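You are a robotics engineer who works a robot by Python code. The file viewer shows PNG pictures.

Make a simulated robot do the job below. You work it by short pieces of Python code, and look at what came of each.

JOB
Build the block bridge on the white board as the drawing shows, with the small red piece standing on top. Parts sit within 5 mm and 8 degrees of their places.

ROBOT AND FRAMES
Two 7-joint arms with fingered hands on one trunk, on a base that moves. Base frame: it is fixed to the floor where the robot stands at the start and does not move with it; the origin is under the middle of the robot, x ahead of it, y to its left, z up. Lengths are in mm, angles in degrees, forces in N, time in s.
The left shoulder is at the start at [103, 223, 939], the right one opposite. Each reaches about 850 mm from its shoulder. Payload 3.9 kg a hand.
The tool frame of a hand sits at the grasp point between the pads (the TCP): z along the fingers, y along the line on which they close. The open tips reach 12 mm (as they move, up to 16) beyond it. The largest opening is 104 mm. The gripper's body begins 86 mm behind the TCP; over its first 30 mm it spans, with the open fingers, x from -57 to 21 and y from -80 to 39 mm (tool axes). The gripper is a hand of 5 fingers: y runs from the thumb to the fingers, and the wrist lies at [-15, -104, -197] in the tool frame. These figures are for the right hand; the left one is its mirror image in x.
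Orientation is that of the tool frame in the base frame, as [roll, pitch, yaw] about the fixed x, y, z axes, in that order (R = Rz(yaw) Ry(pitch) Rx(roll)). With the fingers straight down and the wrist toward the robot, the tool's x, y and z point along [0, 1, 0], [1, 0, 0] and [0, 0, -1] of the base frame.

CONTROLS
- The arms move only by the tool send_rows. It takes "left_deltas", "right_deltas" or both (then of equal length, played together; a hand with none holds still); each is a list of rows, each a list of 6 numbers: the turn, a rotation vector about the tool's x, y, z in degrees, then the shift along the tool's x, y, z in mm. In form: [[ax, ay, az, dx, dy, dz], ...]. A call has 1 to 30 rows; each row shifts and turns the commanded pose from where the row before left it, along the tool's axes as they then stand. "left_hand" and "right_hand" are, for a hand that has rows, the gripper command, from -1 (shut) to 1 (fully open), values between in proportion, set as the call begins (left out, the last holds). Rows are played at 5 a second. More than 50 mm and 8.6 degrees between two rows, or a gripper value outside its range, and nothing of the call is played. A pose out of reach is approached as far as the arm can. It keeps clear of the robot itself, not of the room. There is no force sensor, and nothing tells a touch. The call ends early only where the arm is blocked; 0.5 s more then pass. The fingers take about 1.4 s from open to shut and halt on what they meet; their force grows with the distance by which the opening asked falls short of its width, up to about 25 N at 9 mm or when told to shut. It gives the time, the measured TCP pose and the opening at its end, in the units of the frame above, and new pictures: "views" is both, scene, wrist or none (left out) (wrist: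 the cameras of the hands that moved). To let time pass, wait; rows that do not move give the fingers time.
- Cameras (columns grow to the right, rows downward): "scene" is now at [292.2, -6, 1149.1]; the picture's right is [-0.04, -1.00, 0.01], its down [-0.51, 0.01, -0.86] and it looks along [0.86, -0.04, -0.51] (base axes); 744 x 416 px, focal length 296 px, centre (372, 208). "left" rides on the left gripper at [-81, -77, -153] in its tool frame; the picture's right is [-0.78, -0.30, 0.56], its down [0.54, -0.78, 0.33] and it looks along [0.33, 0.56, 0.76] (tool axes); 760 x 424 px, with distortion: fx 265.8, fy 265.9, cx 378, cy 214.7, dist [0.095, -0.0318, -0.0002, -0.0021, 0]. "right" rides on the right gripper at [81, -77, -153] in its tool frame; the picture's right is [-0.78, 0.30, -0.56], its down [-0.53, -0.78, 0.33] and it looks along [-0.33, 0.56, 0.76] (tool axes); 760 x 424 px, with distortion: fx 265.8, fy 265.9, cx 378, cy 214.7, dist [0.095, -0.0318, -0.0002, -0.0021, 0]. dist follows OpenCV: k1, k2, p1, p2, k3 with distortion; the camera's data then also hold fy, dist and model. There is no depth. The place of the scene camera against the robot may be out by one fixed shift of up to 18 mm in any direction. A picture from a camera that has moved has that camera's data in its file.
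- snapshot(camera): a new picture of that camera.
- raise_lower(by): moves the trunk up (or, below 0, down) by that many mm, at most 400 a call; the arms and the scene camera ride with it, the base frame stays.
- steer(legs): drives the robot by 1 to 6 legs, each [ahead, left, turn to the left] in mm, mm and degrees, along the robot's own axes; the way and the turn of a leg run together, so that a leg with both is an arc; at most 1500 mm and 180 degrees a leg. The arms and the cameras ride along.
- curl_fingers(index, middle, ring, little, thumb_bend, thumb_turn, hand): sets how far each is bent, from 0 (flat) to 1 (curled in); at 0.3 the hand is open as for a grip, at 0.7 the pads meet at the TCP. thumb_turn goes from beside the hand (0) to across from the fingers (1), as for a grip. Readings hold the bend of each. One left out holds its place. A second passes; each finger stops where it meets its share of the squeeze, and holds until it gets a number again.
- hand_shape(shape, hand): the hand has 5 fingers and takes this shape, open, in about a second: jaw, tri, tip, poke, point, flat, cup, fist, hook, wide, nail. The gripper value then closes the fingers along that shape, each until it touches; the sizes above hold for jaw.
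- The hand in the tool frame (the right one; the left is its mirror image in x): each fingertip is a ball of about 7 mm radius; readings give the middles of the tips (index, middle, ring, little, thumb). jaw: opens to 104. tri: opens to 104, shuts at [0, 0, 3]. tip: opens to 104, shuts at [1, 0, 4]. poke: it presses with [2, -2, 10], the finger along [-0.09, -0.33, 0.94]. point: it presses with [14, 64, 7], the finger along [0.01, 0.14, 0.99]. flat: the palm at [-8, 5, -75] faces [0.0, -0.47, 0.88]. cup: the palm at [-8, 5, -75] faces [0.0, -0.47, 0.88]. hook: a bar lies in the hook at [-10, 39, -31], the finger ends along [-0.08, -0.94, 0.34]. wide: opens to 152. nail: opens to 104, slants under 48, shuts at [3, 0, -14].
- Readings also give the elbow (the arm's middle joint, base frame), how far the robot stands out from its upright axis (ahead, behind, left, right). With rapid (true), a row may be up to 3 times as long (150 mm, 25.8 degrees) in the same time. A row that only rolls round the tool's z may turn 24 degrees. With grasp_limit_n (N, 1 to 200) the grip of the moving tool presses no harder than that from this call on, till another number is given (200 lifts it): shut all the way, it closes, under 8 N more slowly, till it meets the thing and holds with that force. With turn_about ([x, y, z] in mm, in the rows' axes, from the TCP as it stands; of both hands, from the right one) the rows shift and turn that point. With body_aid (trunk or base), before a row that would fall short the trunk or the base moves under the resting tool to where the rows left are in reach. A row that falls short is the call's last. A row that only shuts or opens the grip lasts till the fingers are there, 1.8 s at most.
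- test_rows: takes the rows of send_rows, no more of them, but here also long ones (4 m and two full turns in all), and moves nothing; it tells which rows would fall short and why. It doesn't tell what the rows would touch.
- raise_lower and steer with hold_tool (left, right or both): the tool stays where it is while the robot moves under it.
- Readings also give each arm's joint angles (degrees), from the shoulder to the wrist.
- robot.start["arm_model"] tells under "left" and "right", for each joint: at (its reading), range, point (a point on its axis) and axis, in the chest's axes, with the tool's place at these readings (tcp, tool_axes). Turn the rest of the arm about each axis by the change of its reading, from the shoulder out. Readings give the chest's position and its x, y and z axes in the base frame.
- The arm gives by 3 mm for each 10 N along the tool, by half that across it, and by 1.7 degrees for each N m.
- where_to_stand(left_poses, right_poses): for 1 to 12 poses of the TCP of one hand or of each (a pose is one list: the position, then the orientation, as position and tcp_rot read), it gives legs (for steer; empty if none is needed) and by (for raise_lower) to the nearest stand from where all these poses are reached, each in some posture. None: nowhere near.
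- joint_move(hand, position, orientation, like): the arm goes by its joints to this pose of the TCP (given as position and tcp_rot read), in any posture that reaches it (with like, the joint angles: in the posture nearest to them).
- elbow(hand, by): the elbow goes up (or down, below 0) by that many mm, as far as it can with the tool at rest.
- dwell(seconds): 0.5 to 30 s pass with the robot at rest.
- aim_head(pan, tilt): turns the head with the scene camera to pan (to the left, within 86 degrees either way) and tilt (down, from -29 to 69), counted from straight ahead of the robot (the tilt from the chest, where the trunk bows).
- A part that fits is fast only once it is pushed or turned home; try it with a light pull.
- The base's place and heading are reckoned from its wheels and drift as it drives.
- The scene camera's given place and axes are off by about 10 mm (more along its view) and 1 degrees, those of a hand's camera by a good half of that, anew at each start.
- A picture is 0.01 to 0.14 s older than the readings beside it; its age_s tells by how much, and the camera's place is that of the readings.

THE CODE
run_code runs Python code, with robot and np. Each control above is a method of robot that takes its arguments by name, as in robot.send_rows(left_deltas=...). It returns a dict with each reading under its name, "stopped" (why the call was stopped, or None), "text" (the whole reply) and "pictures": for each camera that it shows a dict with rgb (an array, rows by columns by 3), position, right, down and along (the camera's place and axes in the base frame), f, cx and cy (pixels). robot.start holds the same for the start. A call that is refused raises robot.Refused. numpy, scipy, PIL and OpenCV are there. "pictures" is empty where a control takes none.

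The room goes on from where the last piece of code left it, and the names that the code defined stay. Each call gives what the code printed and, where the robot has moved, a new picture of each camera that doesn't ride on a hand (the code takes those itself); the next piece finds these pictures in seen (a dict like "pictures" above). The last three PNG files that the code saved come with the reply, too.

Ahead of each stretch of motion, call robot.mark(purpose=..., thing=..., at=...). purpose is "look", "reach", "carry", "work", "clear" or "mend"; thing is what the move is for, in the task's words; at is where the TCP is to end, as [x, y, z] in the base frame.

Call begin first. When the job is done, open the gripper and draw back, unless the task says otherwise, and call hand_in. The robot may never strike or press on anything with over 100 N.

Request:
begin()

```text
The code runs in /workdir/runs/start0.
time_s: 0.0
left_position: [541.4, 146.7, 1156.9]
left_tcp_rot: [-179.8, 0.0, 90.1]
left_opening: 103.6
left_shape: jaw
left_bend: [0.3, 0.3, 0.3, 0.3, 0.3, 0.97]
left_fingertips: [[-6.1, 59.1, 2.9], [11.1, 59.3, 3.6], [27.3, 59.5, 0.2], [43.1, 57.0, -18.8], [-0.7, -59.4, 1.7]]
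left_joint angles: [145.8, 24.5, -62.8, 71.6, 80.4, -115.3, 44.9]
left_elbow: [340.6, 343.4, 1128.9]
right_position: [420.2, -237.1, 1172.2]
right_tcp_rot: [-179.9, 0.0, 89.9]
right_opening: 103.7
right_shape: jaw
right_bend: [0.3, 0.3, 0.3, 0.3, 0.3, 0.97]
right_fingertips: [[6.0, 57.5, 2.8], [-10.3, 59.5, 4.3], [-27.6, 59.3, -0.2], [-43.2, 57.3, -19.0], [-0.1, -58.9, 1.8]]
right_joint angles: [165.5, 44.9, -78.1, 88.3, -76.0, 115.3, -132.0]
right_elbow: [236.2, -439.7, 1145.8]
trunk travel left (down, up): [-82.0, 309.0]
robot x, y, heading: [-3.1, 1.8, -0.0]
stands out: [618.0, 450.0, 422.0, 514.0]
chest position: [68.8, -0.4, 951.8]
chest axes: [[0.9431, 0.0002, -0.3325], [0.0, 1.0, 0.0005], [0.3325, -0.0005, 0.9431]]
head pan, tilt: [-2.5, 11.2]
at 0 s; pictures: scene
```

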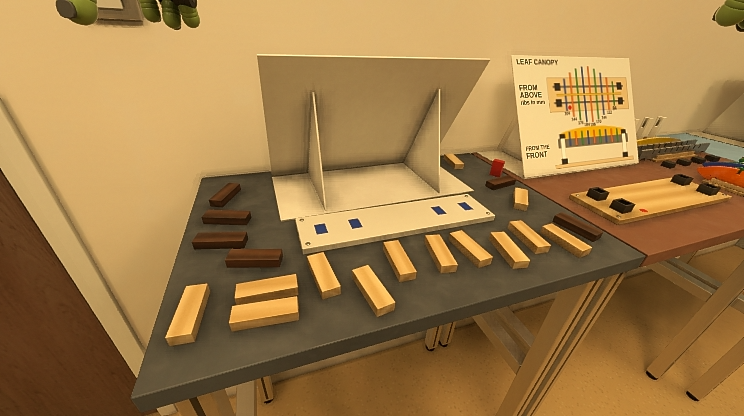

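```python
from PIL import Image
import cv2
print(robot.start.keys())
def save(p,name,scale=2):
    im=Image.fromarray(p['rgb'])
    im=im.resize((im.width*scale,im.height*scale),Image.LANCZOS)
    im.save(name)
for c in ['scene','left','right']:
    r=robot.snapshot(camera=c)
    p=r['pictures'][c]
    print(c,{k:v for k,v in p.items() if k!='rgb'})
    save(p,c+'.png')
print(robot.start['arm_model'])
```

```text
dict_keys(['stopped', 'text', 'time_s', 'left_position', 'left_tcp_rot', 'left_opening', 'left_shape', 'left_bend', 'left_fingertips', 'left_joint angles', 'left_elbow', 'right_position', 'right_tcp_rot', 'right_opening', 'right_shape', 'right_bend', 'right_fingertips', 'right_joint angles', 'right_elbow', 'trunk travel left (down, up)', 'robot x, y, heading', 'stands out', 'chest position', 'chest axes', 'head pan, tilt', 'pictures', 'arm_model'])
scene {'position': array([ 292.2,   -6. , 1149.1]), 'right': array([-0.0404, -0.9991,  0.0137]), 'down': array([-0.5085,  0.0087, -0.861 ]), 'along': array([ 0.8601, -0.0417, -0.5084]), 'f': 295.7, 'cx': 372.0, 'cy': 208.0, 'age_s': 0.016}
left {'position': array([ 464.9,   66.9, 1309.9]), 'right': array([-0.2964, -0.7761, -0.5566]), 'down': array([-0.7783,  0.5341, -0.3303]), 'along': array([ 0.5536,  0.3353, -0.7623]), 'f': 265.8, 'cx': 378.0, 'cy': 214.7, 'fy': 265.9, 'dist': array([ 0.095 , -0.0318, -0.0002, -0.0021,  0.    ]), 'model': 'radial', 'age_s': 0.042}
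right {'position': array([ 344.7, -157.4, 1325.4]), 'right': array([ 0.2951, -0.7763,  0.5571]), 'down': array([-0.7773, -0.5342, -0.3325]), 'along': array([ 0.5556, -0.3349, -0.761 ]), 'f': 265.8, 'cx': 378.0, 'cy': 214.7, 'fy': 265.9, 'dist': array([ 0.095 , -0.0318, -0.0002, -0.0021,  0.    ]), 'model': 'radial', 'age_s': 0.025}
{'left': {'at': [145.79, 24.45, -62.81, 71.58, 80.37, -115.33, 44.92], 'range': [[-66.0, 170.0], [-23.0, 147.0], [-147.0, 147.0], [2.0, 144.0], [-164.0, 164.0], [-115.0, 115.0], [-172.0, 172.0]], 'point': [[37.4, 154.0, -0.1], [37.4, 223.6, -0.1], [87.5, 264.3, 74.0], [201.0, 343.1, 258.1], [211.5, 294.4, 343.5], [211.0, 163.4, 502.0], [256.8, 163.4, 471.6]], 'axis': [[-0.0002, -1.0, 0.0005], [-0.8285, 0.0004, 0.56], [-0.5099, -0.4142, -0.754], [0.8428, -0.4163, -0.3412], [0.0026, 0.6371, -0.7708], [-0.3898, -0.7092, -0.5875], [-0.8335, 0.0004, 0.5525]], 'slides': [False, False, False, False, False, False, False], 'tcp': [375.2, 148.2, 350.8], 'tool_axes': [[-0.0005, 1.0, -0.0015], [0.9429, 0.001, 0.3332], [0.3332, -0.0012, -0.9429]]}, 'right': {'at': [165.47, 44.87, -78.13, 88.29, -75.97, 115.3, -131.98], 'range': [[-66.0, 170.0], [-23.0, 147.0], [-147.0, 147.0], [2.0, 144.0], [-164.0, 164.0], [-115.0, 115.0], [-172.0, 172.0]], 'point': [[37.4, -153.0, 0.1], [37.3, -222.5, 0.1], [54.6, -291.8, 67.6], [94.4, -439.7, 239.5], [95.7, -389.1, 324.4], [91.1, -250.8, 476.5], [137.0, -250.8, 446.2]], 'axis': [[-0.0002, -1.0, 0.0005], [0.9687, -0.0003, -0.2483], [0.1758, -0.7052, 0.6869], [-0.984, -0.1456, 0.1025], [-0.0225, 0.6726, 0.7397], [-0.4099, 0.6686, -0.6204], [0.834, -0.0007, -0.5518]], 'slides': [False, False, False, False, False, False, False], 'tcp': [255.4, -236.0, 325.5], 'tool_axes': [[0.0004, 1.0, -0.0008], [0.9426, -0.0001, 0.334], [0.334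, -0.0008, -0.9426]]}}
at 0 s; pictures: scene.png, left.png, right.png
```

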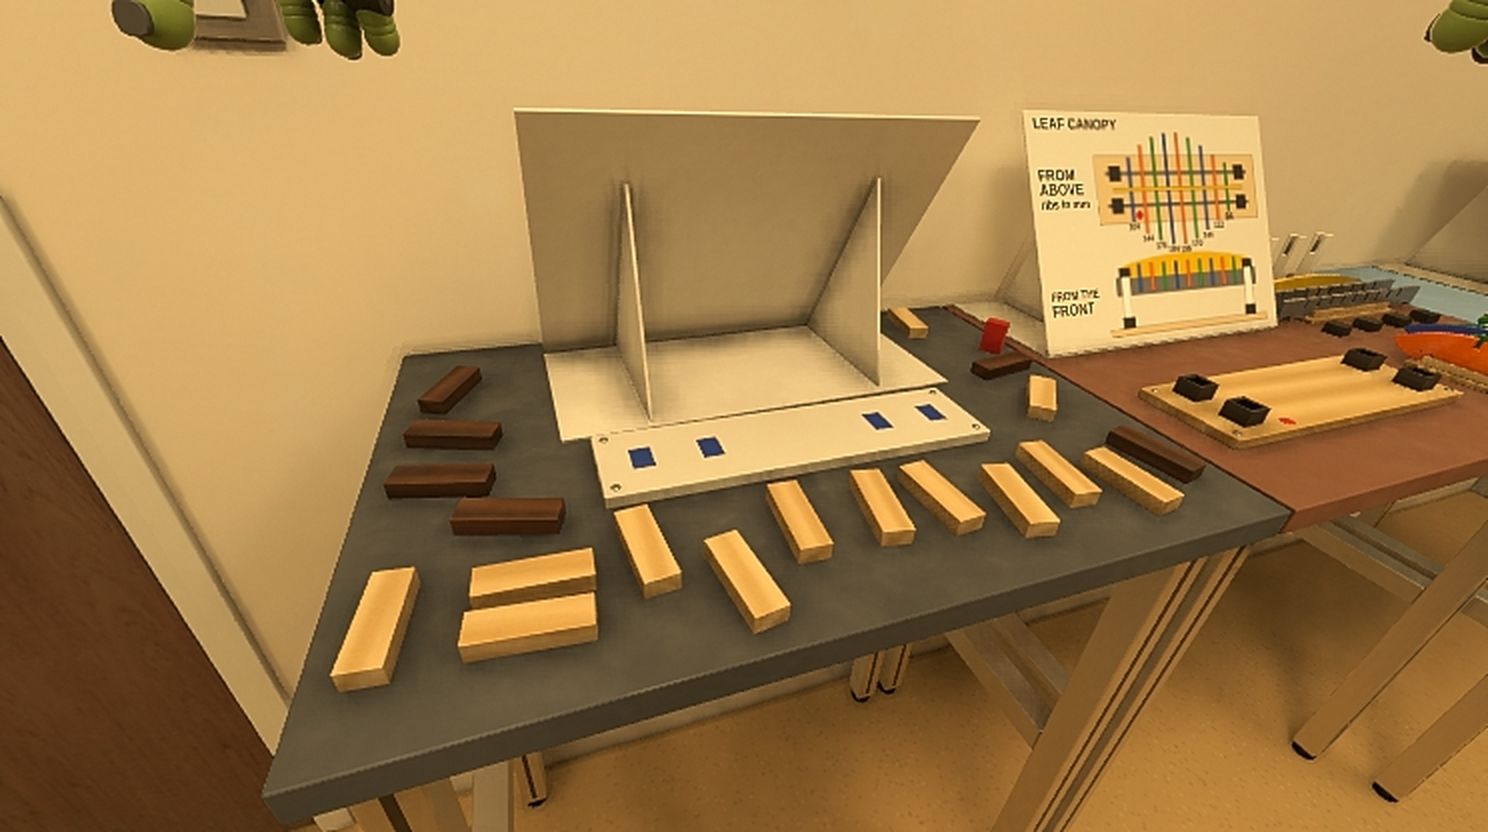

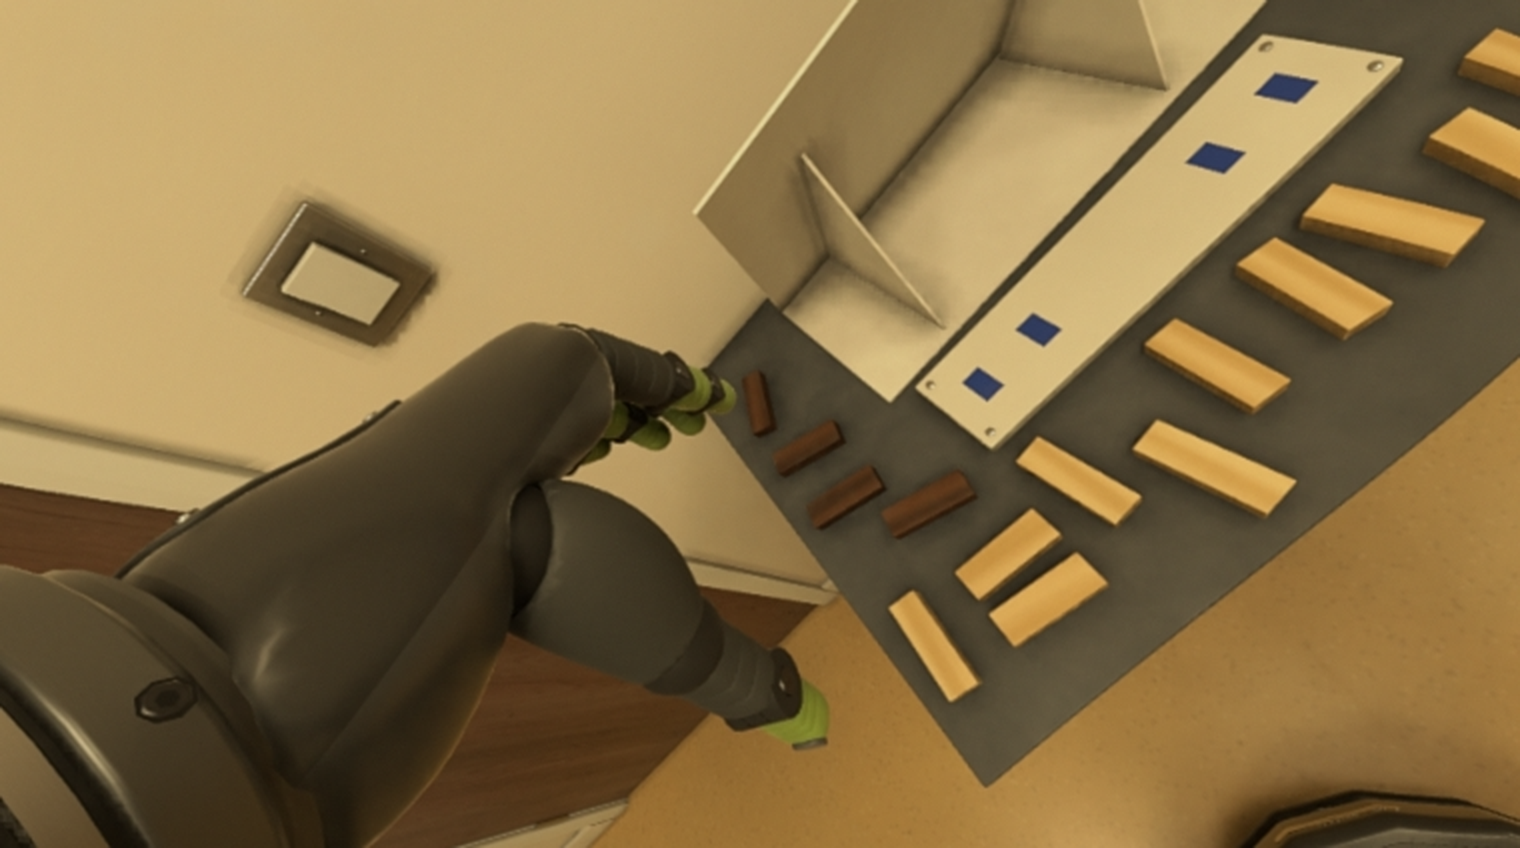

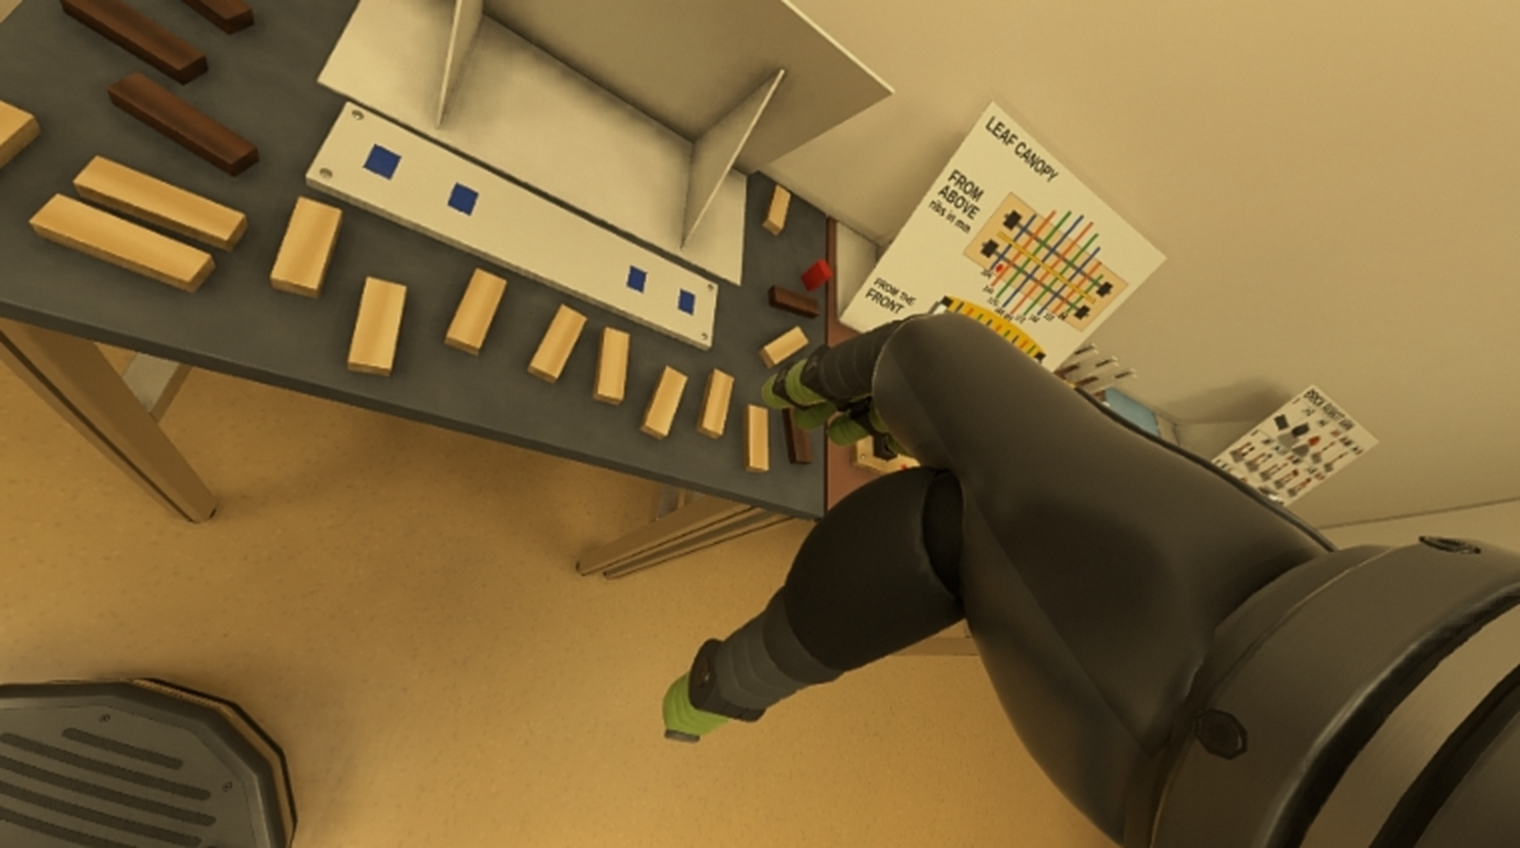

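```python
P0={c:robot.snapshot(camera=c)['pictures'][c] for c in ['scene','left','right']}
def Kof(p):
    return np.array([[p['f'],0,p['cx']],[0,p.get('fy',p['f']),p['cy']],[0,0,1.]])
def Rof(p):
    R=np.array([p['right'],p['down'],p['along']],float)
    u,s,vt=np.linalg.svd(R); return u@vt
def Dof(p):
    return np.array(p.get('dist',np.zeros(5)),float)
def ray(p,u,v):
    pt=cv2.undistortPointsIter(np.array([[[u,v]]],float),Kof(p),Dof(p),None,None,(3,100,1e-9))[0,0]
    d=Rof(p).T@np.array([pt[0],pt[1],1.]); return np.array(p['position'],float),d/np.linalg.norm(d)
def proj(p,X):
    X=np.atleast_2d(np.array(X,float))
    Xc=(Rof(p)@(X-p['position']).T).T
    uv,_=cv2.projectPoints(Xc,np.zeros(3),np.zeros(3),Kof(p),Dof(p))
    return uv[:,0,:]
def onz(p,u,v,z):
    o,d=ray(p,u,v); return o+d*(z-o[2])/d[2]
def tri(obs):
    A=np.zeros((3,3));b=np.zeros(3);rs=[ray(*o) for o in obs]
    for o,d in rs:
        M=np.eye(3)-np.outer(d,d);A+=M;b+=M@o
    X=np.linalg.solve(A,b)
    return X,[np.linalg.norm((np.eye(3)-np.outer(d,d))@(X-o)) for o,d in rs]
np.set_printoptions(precision=1,suppress=True,linewidth=150)
S,L,Rr=P0['scene'],P0['left'],P0['right']
def h(u,v): return ((u+0.5)/2-0.5,(v+0.5)/2-0.5)
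pts={'sq1':[(S,642,457),(L,983,384),(Rr,382,161)],
'sq2':[(S,710,447),(L,1039,329),(Rr,463,198)],
'sq3':[(S,877,421),(L,1216,157),(Rr,637,279)],
'sq4':[(S,930,412),(L,1286,88),(Rr,686,301)],
'standTL':[(S,515,110),(L,695,211)],
'standTR':[(S,980,119),(Rr,893,92)],
'standBL':[(S,545,353),(L,780,312)],
'baseFL':[(S,562,441),(L,891,402),(Rr,318,80)],
'baseFR':[(S,947,381),(Rr,741,283)],
'tableFL':[(S,263,795),(L,988,786)],
'tableBL':[(S,404,355),(L,707,366)],
'tableFR':[(S,1289,514),(Rr,826,517)],
'tableBR':[(S,945,306),(Rr,828,217)],
'red':[(S,994,335),(Rr,817,275)],
}
for k,o in pts.items():
    print(k,*tri([(p,*h(u,v)) for p,u,v in o]))
```

```text
sq1 [686.6  51.5 875.6] [np.float64(5.992437711565338), np.float64(1.0203926763493034), np.float64(5.4121608184671)]
sq2 [704.4  -4.2 873.7] [np.float64(6.950533215181758), np.float64(2.380222626558212), np.float64(4.832757072760014)]
sq3 [ 751.8 -160.2  870.9] [np.float64(9.759221159209083), np.float64(5.247476324945134), np.float64(4.746095196362575)]
sq4 [ 767.8 -215.5  871.6] [np.float64(10.517095874292803), np.float64(6.170300204580451), np.float64(4.649647930992115)]
standTL [ 766.3  136.1 1121. ] [np.float64(0.012833474264700797), np.float64(0.012833474264651971)]
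standTR [ 920.5 -260.7 1108.6] [np.float64(1.1619552970422948), np.float64(1.1619552970421425)]
standBL [895.3 181.4 876.8] [np.float64(3.6969231412461396), np.float64(3.696923141246148)]
baseFL [722.8 123.9 868.6] [np.float64(6.055431015693444), np.float64(1.5330787119755744), np.float64(5.395090194125032)]
baseFR [ 890.  -272.5  837.7] [np.float64(4.6577953003863115), np.float64(4.657795300386136)]
tableFL [439.3 195.2 871.7] [np.float64(0.1524815199559587), np.float64(0.15248151995589176)]
tableBL [870.5 297.8 892.8] [np.float64(21.960256503748564), np.float64(21.96025650374871)]
tableFR [ 674.4 -515.1  812.7] [np.float64(7.808892225574031), np.float64(7.808892225573936)]
tableBR [1141.8 -354.8  837. ] [np.float64(4.230123718238174), np.float64(4.230123718237983)]
red [ 988.4 -365.2  853.1] [np.float64(5.04478775686132), np.float64(5.044787756861399)]
at 0 s; pictures: none, as the robot has not moved
```

```python
def crop(p,u0,v0,u1,v1,s,name,grid=True,step=10):
    im=p['rgb'] if isinstance(p,dict) else p
    u0=max(0,int(u0));v0=max(0,int(v0));u1=min(im.shape[1],int(u1));v1=min(im.shape[0],int(v1))
    c=cv2.resize(im[v0:v1,u0:u1],None,fx=s,fy=s,interpolation=cv2.INTER_CUBIC)
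    if grid:
        for u in range((u0//step+1)*step,u1,step):
            x=int((u-u0+0.5)*s); cv2.line(c,(x,0),(x,6),(0,255,255),1)
            if u%(2*step)==0: cv2.putText(c,str(u),(x-12,18),0,0.4,(0,255,255),1)
        for v in range((v0//step+1)*step,v1,step):
            y=int((v-v0+0.5)*s); cv2.line(c,(0,y),(6,y),(0,255,255),1)
            if v%(2*step)==0: cv2.putText(c,str(v),(8,y+4),0,0.4,(0,255,255),1)
    Image.fromarray(c).save(name)
for z in (855,865):
    print(z)
    for k,o in pts.items():
        if k.startswith('table') or k.startswith('base') or k=='standBL': print(k,[onz(p,*h(u,v),z) for p,u,v in o])
crop(S,100,200,500,416,4,'a.png')
crop(L,300,100,560,424,4,'b.png')
crop(Rr,330,0,520,200,6,'c.png')
```

```text
855
standBL [array([941.4, 199.8, 855. ]), array([918.7, 183.6, 855. ])]
baseFL [array([748.9, 137.2, 855. ]), array([731.9, 124.4, 855. ]), array([730., 126., 855.])]
baseFR [array([ 862.7, -256.1,  855. ]), array([ 866.1, -271.3,  855. ])]
tableFL [array([448.1, 207.5, 855. ]), array([438.4, 200. , 855. ])]
tableBL [array([937.4, 361. , 855. ]), array([922.1, 299.6, 855. ])]
tableFR [array([ 633.1, -448.8,  855. ]), array([ 640.7, -488.9,  855. ])]
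tableBR [array([1099.7, -333.7,  855. ]), array([1107.5, -349.8,  855. ])]
865
standBL [array([919.3, 192.8, 865. ]), array([908.7, 181.1, 865. ])]
baseFL [array([733.4, 132.3, 865. ]), array([726. , 123.2, 865. ]), array([721.8, 120. , 865. ])]
baseFR [array([ 843.3, -247.6,  865. ]), array([ 855.1, -268.9,  865. ])]
tableFL [array([442.8, 200.3, 865. ]), array([439. , 197.1, 865. ])]
tableBL [array([915.5, 348.6, 865. ]), array([912. , 294.5, 865. ])]
tableFR [array([ 621.5, -433.7,  865. ]), array([ 634.4, -481.8,  865. ])]
tableBR [array([1072.3, -322.6,  865. ]), array([1091.3, -345.7,  865. ])]
at 0 s; pictures: a.png, b.png, c.png
```

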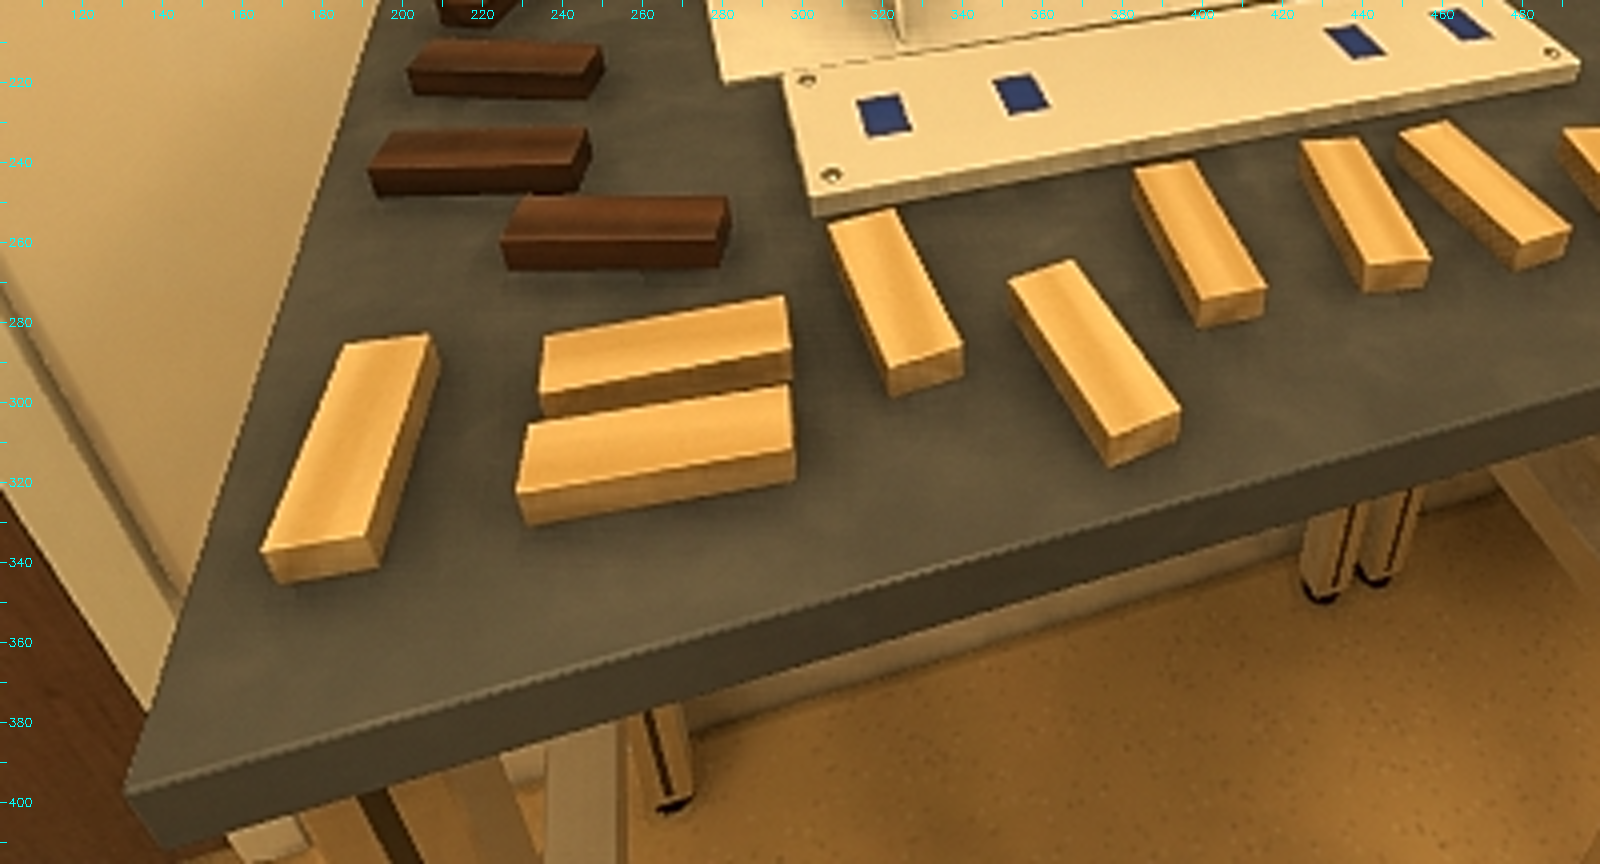

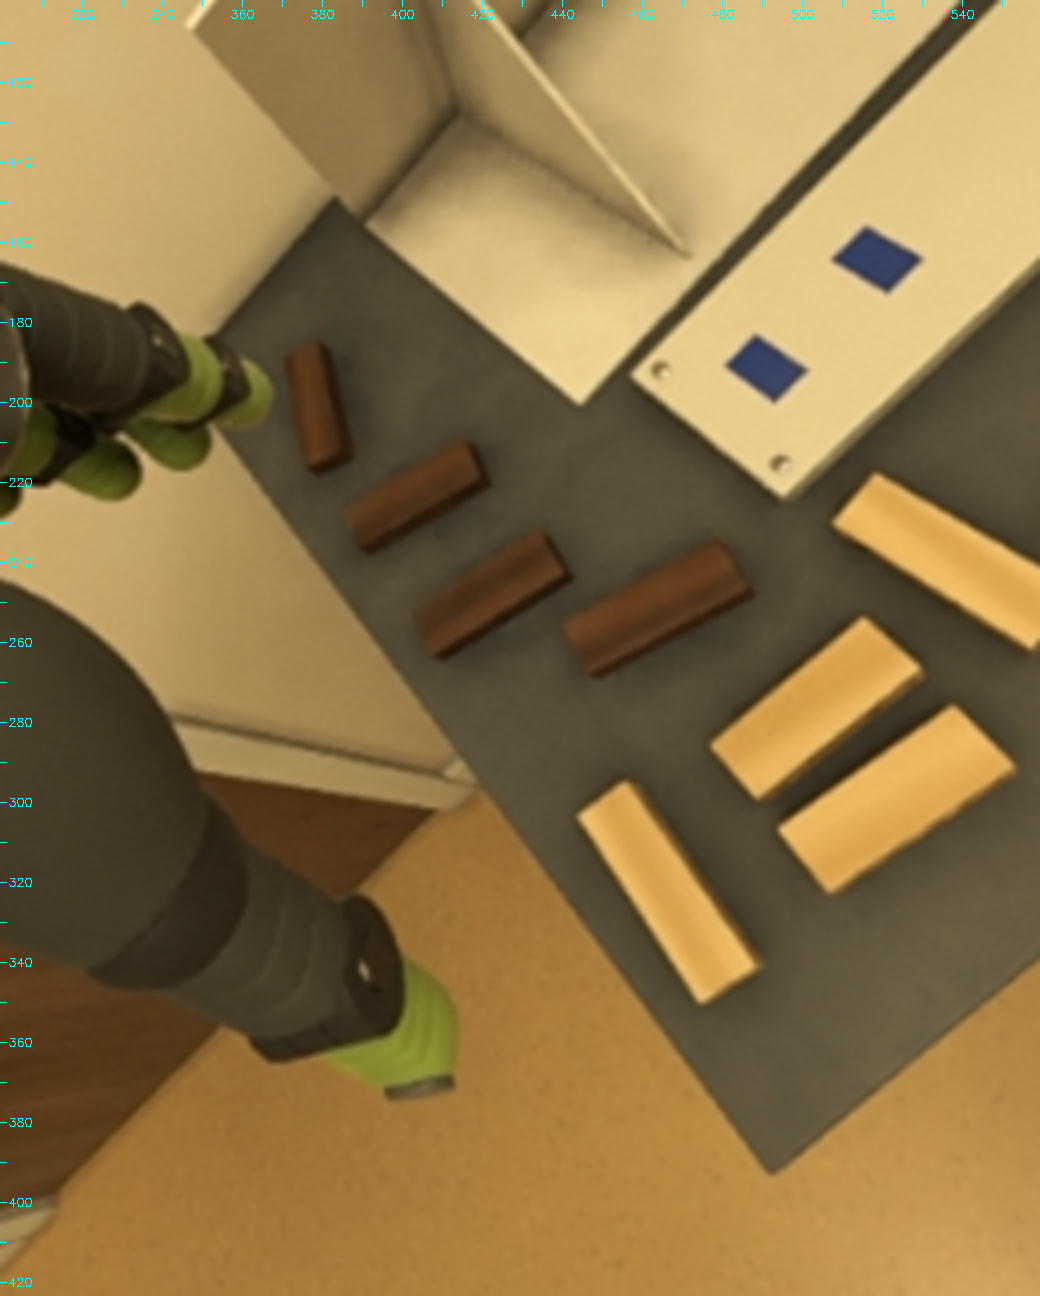

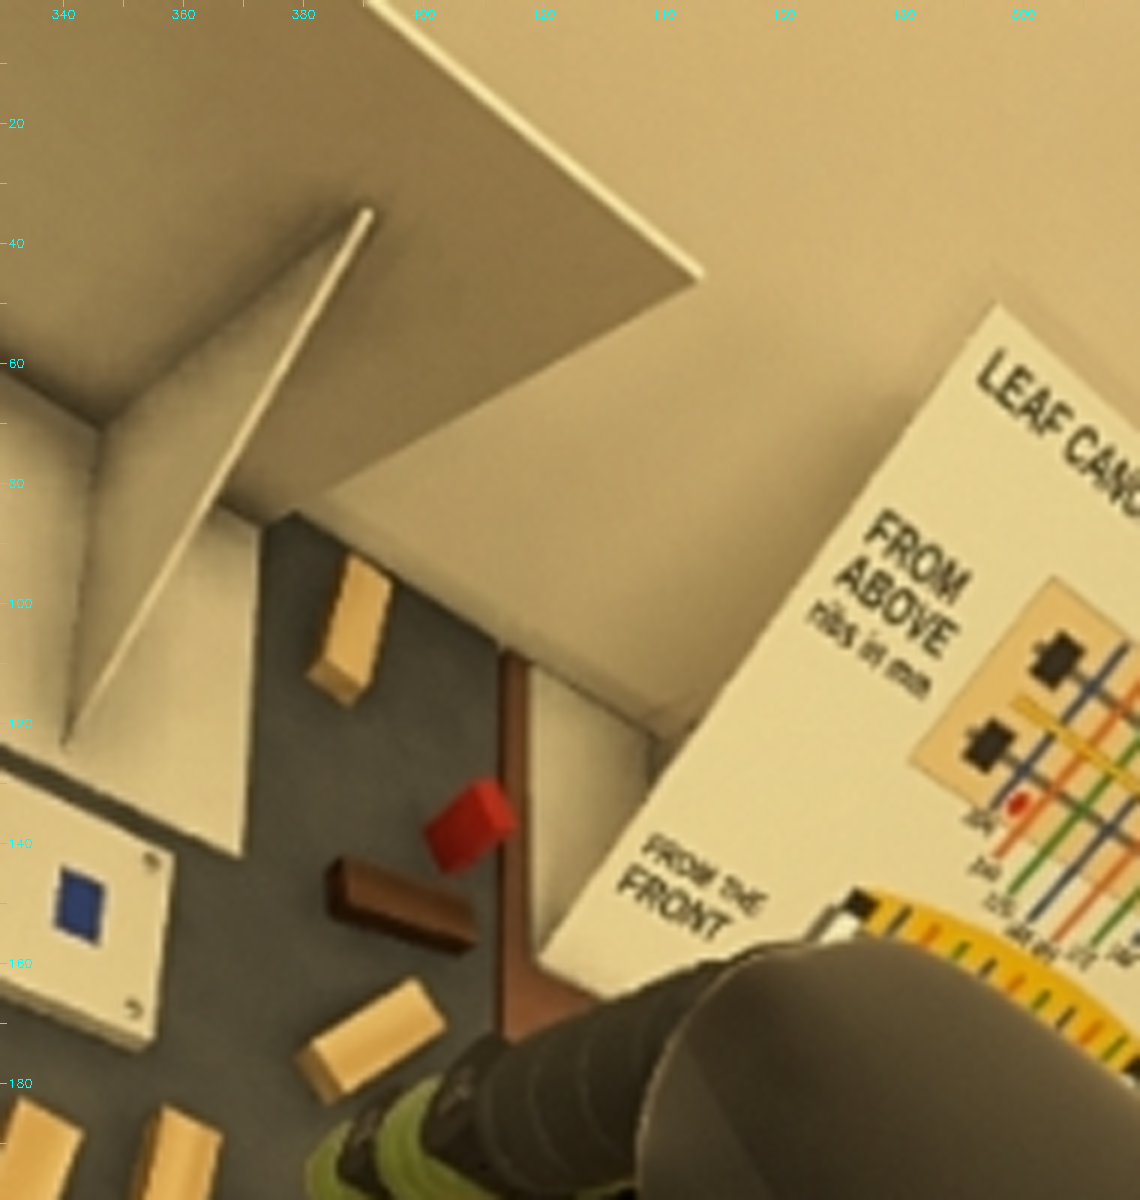

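```python
crop(S,400,130,680,300,5,'a.png')
crop(L,480,0,760,280,5,'b.png')
crop(Rr,0,0,420,260,4,'c.png')
```

```text
at 0 s; pictures: a.png, b.png, c.png
```

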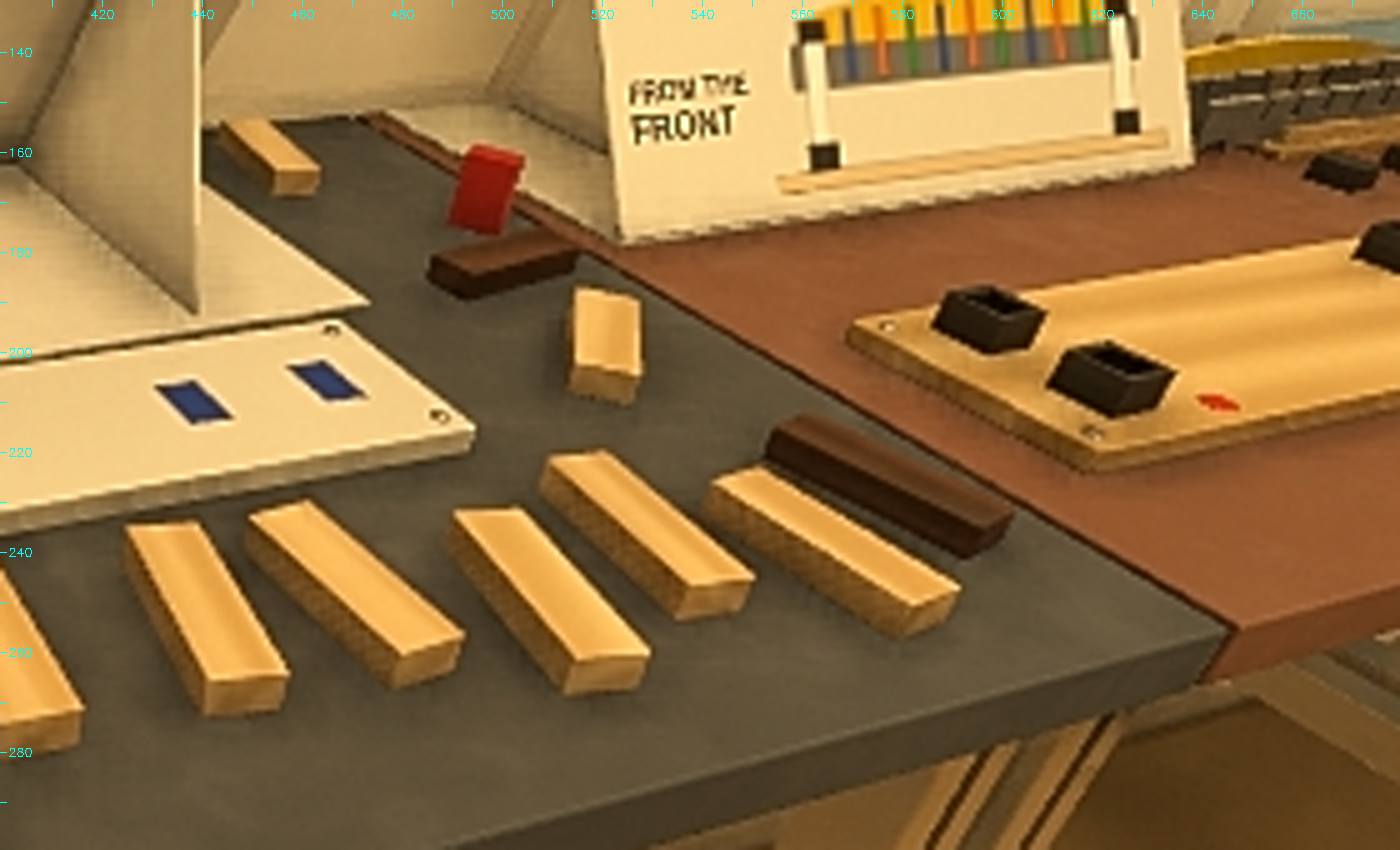

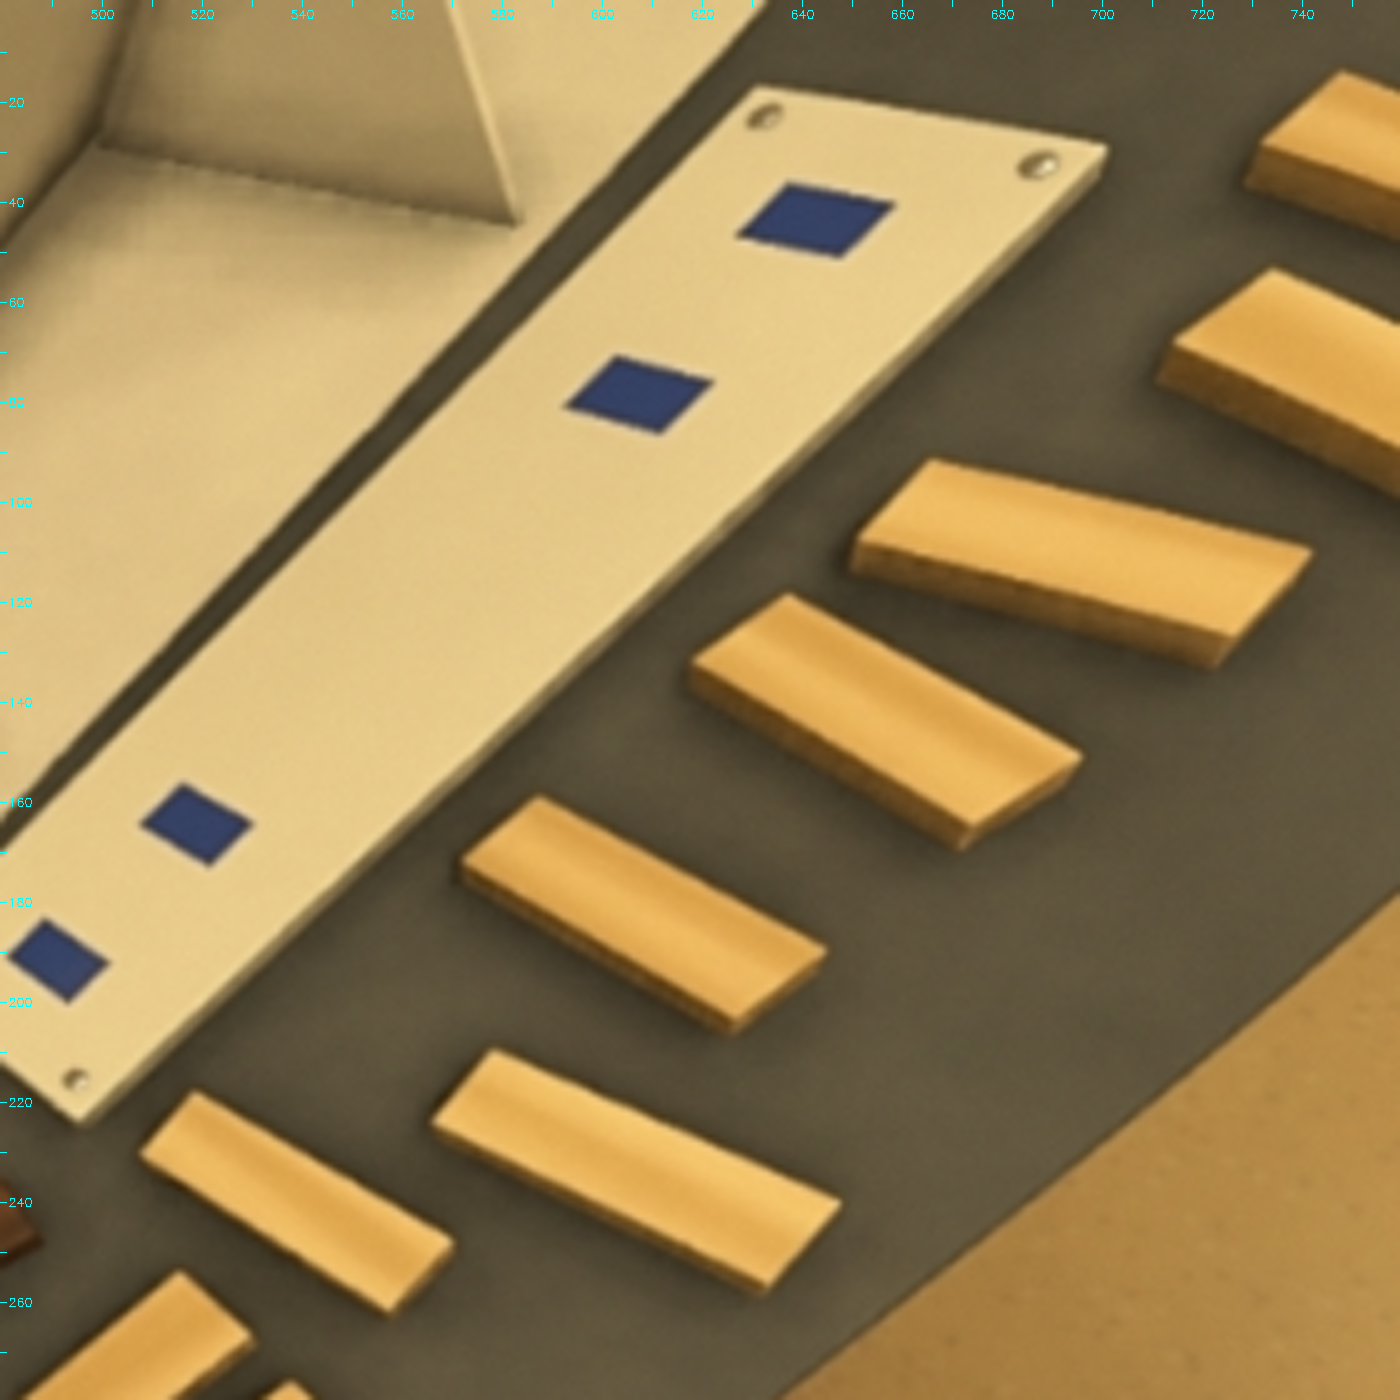

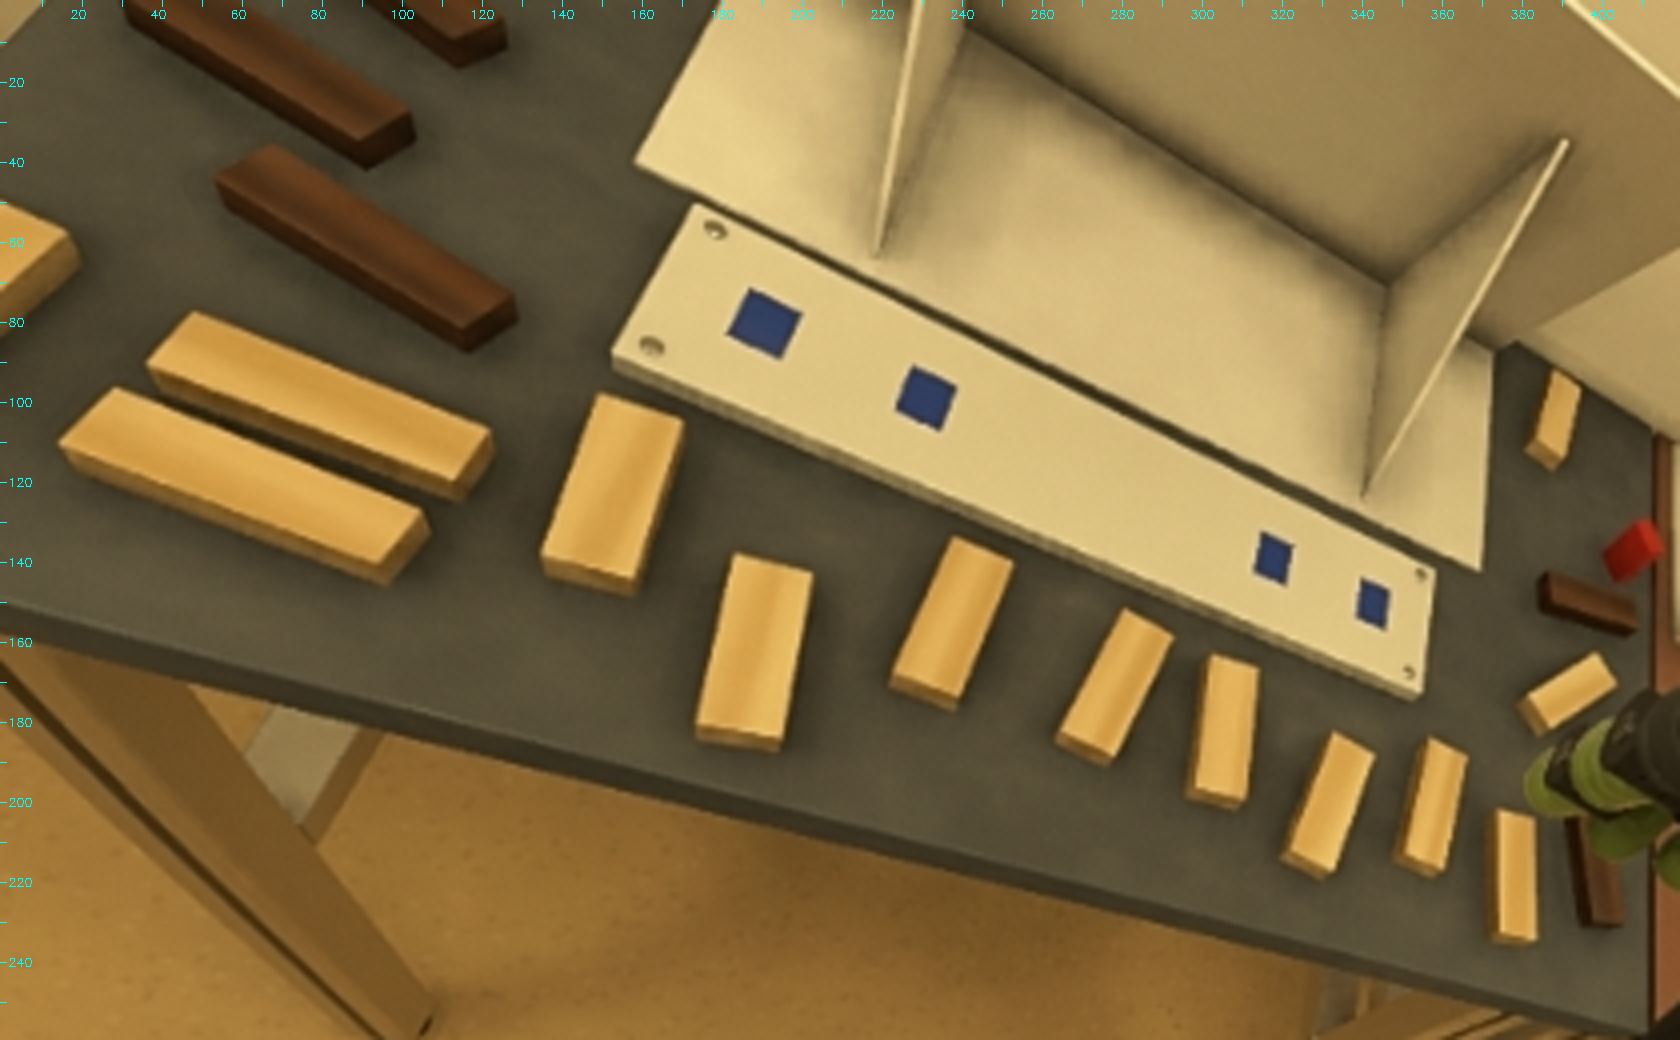

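```python
from scipy.optimize import least_squares
from scipy.spatial.transform import Rotation as Rot
def cc(u0,v0,s): return lambda x,y:(u0+(x+0.5)/s-0.5, v0+(y+0.5)/s-0.5)
s1=cc(100,200,4); s2=cc(400,130,5); l1=cc(300,100,4); l2=cc(480,0,5); r1=cc(0,0,4); r2=cc(330,0,6)
obs={}
def add(name,cam,f,ps):
    for i,p in enumerate(ps):
        if p is not None: obs.setdefault(f'{name}{i}',[]).append((cam,*f(*p)))
add('A','scene',s1,[(343,343),(430,334),(366,536),(260,551)]); add('A','left',l1,[(578,817),(626,780),(758,967),(703,1004)])
add('B','scene',s1,[(543,336),(784,296),(791,349),(539,394)]); add('B','left',l1,[(710,745),(863,616),(922,668),(759,801)]); add('B','right',r1,[(194,311),(491,430),(453,484),(146,364)])
add('C','scene',s1,[(528,424),(789,384),(794,448),(516,494)]); add('C','left',l1,[(778,829),(952,704),(1016,767),(831,894)]); add('C','right',r1,[(115,387),(423,510),(380,566),(58,443)])
add('D','scene',s1,[(828,226),(893,208),(963,343),(890,369)]); add('D','left',l2,[(139,1154),(192,1092),(455,1243),(390,1312)]); add('D','right',r1,[(600,393),(683,420),(634,575),(541,555)])
add('E','scene',s1,[(1007,279),(1072,259),(1181,407),(1110,437)]); add('E','left',l2,[(430,1122),(492,1048),(842,1204),(766,1288)]); add('E','right',r1,[(735,552),(813,573),(780,739),(696,726)])
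add('F','scene',s1,[(1133,170),(1193,160),(1267,287),(1200,299)]); add('F','left',l2,[(461,860),(538,795),(828,950),(735,1021)]); add('F','right',r1,[(953,535),(1014,563),(957,698),(891,674)])
add('G','scene',s2,[(125,525),(197,521),(290,674),(207,680)]); add('G','left',l2,[(692,662),(789,593),(1084,757),(973,826)]); add('G','right',r1,[(1126,608),(1174,636),(1112,757),(1059,732)])
add('H','scene',s2,[(247,514),(308,501),(465,634),(399,655)]); add('H','left',l2,[(856,540),(930,458),(1314,551),(1232,637)]); add('H','right',r1,[(1210,654),(1259,668),(1246,798),(1193,787)])
add('I','scene',s2,[(453,511),(521,508),(651,651),(575,659)]); add('I','left',l2,[(1173,343),(1273,267),None,None]); add('I','right',r1,[(1335,732),(1375,754),(1333,872),(1290,850)])
add('J','scene',s2,[(547,456),(603,451),(756,577),(690,586)]); add('J','left',l2,[(1262,143),(1342,70),None,None]); add('J','right',r1,[(1430,737),(1467,755),(1445,868),(1404,851)])
add('K','scene',s2,[(710,480),(758,466),(961,588),(913,606)]); add('K','right',r1,[(1498,809),(1535,815),(1537,938),(1497,937)])
add('bd','scene',s1,[(783,73),None,None,(812,200)]); add('bd','scene',s2,[None,(339,319),(476,428),None])
add('bd','left',l1,[(630,374),None,None,(784,498)]); add('bd','left',l2,[None,(756,86),(1109,146),None]); add('bd','right',r1,[(694,203),(1436,570),(1422,692),(612,353)])
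for i,k in enumerate(['sq1','sq2','sq3','sq4']):
    obs[k]=[({id(S):'scene',id(L):'left',id(Rr):'right'}[id(p)],*h(u,v)) for p,u,v in pts[k]]
for k in ['standTL','standTR','standBL','baseFL','baseFR','tableFL','tableFR','tableBR']:
    obs[k]=[({id(S):'scene',id(L):'left',id(Rr):'right'}[id(p)],*h(u,v)) for p,u,v in pts[k]]
obs['ribTopR']=[('scene',*h(879,179)),('right',*r2(367,211))]
obs['ribTopL']=[('scene',*h(626,181)),('left',*h(803,153))]
def corr(p,c):
    q=dict(p); R=Rof(p); R2=Rot.from_rotvec(np.radians(c[3:6])).as_matrix()@R
    q['position']=np.array(p['position'])+R.T@c[:3]; q['right'],q['down'],q['along']=R2; return q
names=list(obs); cams=['scene','left','right']
X0=np.array([tri([(P0[c],u,v) for c,u,v in obs[k]])[0] for k in names])
def res(x):
    C={c:corr(P0[c],x[6*i:6*i+6]) for i,c in enumerate(cams)}
    zb,zbd=x[18:20]; X=x[20:].reshape(-1,3); r=[]
    for k,Xk in zip(names,X):
        for c,u,v in obs[k]: r+=list((proj(C[c],Xk)[0]-[u,v])/0.5)
        if k[0] in 'ABCDEFGHIJK': r.append((Xk[2]-zb)/0.2)
        if k[:2] in('bd','sq'): r.append((Xk[2]-zbd)/0.2)
    r+=list(x[0:3]/9)+list(x[3:6]/0.7)+list(x[6:9]/3.5)+list(x[9:12]/0.4)+list(x[12:15]/3.5)+list(x[15:18]/0.4)
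    return np.array(r)
sol=least_squares(res,np.r_[np.zeros(18),880,872,X0.ravel()],loss='soft_l1')
x=sol.x; print(x[:18].reshape(3,6).round(2),x[18:20],np.sqrt(np.mean(sol.fun**2)))
XX=dict(zip(names,x[20:].reshape(-1,3)))
for b in 'ABCDEFGHIJK':
    q=np.array([XX[f'{b}{i}'] for i in range(4)]); print(b,q.mean(0),np.linalg.norm(q-np.roll(q,-1,0),axis=1))
q=np.array([XX[f'bd{i}'] for i in range(4)]); print('bd',q,np.linalg.norm(q-np.roll(q,-1,0),axis=1))
for k in names[-14:]: print(k,XX[k])
C0={c:corr(P0[c],x[6*i:6*i+6]) for i,c in enumerate(cams)}; c0=x[:18].reshape(3,6).copy()
```

```text
[[ -3.6   9.7 -12.9   0.1  -1.2   1. ]
 [  2.2  -2.    1.2   0.9   0.3   0.3]
 [ -0.2  -1.4  -2.    0.6   0.3  -0.3]] [861.  858.9] 0.45244515849658157
A [525.6 191.5 861. ] [25.4 76.2 25.2 76.2]
B [560.6 109.8 861. ] [75.6 25.8 75.5 25.4]
C [522.9 102.7 861. ] [75.4 25.5 75.7 25.3]
D [588.9  40.8 861. ] [24.7 76.  25.  76.1]
E [560.4 -26.9 861. ] [25.3 75.9 25.2 76.2]
F [619.1 -69.9 861. ] [25.3 76.  25.1 75.8]
G [ 635.7 -137.5  861. ] [25.3 76.  24.8 75.9]
H [ 647.9 -189.1  861. ] [25.6 75.7 25.5 75.3]
I [ 644.9 -252.8  861. ] [25.3 75.7 25.  75.5]
J [ 680.7 -304.5  861. ] [25.1 75.5 25.6 75.4]
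K [ 670.9 -365.   861. ] [26.  76.2 26.2 76.8]
bd [[ 725.   101.7  858.9]
 [ 826.7 -244.6  858.9]
 [ 740.5 -269.9  858.9]
 [ 638.1   75.7  858.9]] [360.8  89.9 360.4  90.7]
sq1 [692.7  53.7 858.9]
sq2 [709.8  -4.4 858.9]
sq3 [ 756.4 -164.9  858.9]
sq4 [ 773.3 -222.1  858.9]
standTL [ 772.8  141.  1113.1]
standTR [ 896.7 -259.7 1112.6]
standBL [915.  188.7 851.6]
baseFL [730.6 128.7 850.7]
baseFR [ 864.8 -273.4  848. ]
tableFL [433.8 203.2 846.6]
tableFR [ 645.4 -499.7  835.6]
tableBR [1094.7 -350.3  854.3]
ribTopR [ 898.3 -170.6 1055.6]
ribTopL [ 820.4   69.6 1058.6]
at 0 s; pictures: none, as the robot has not moved
```

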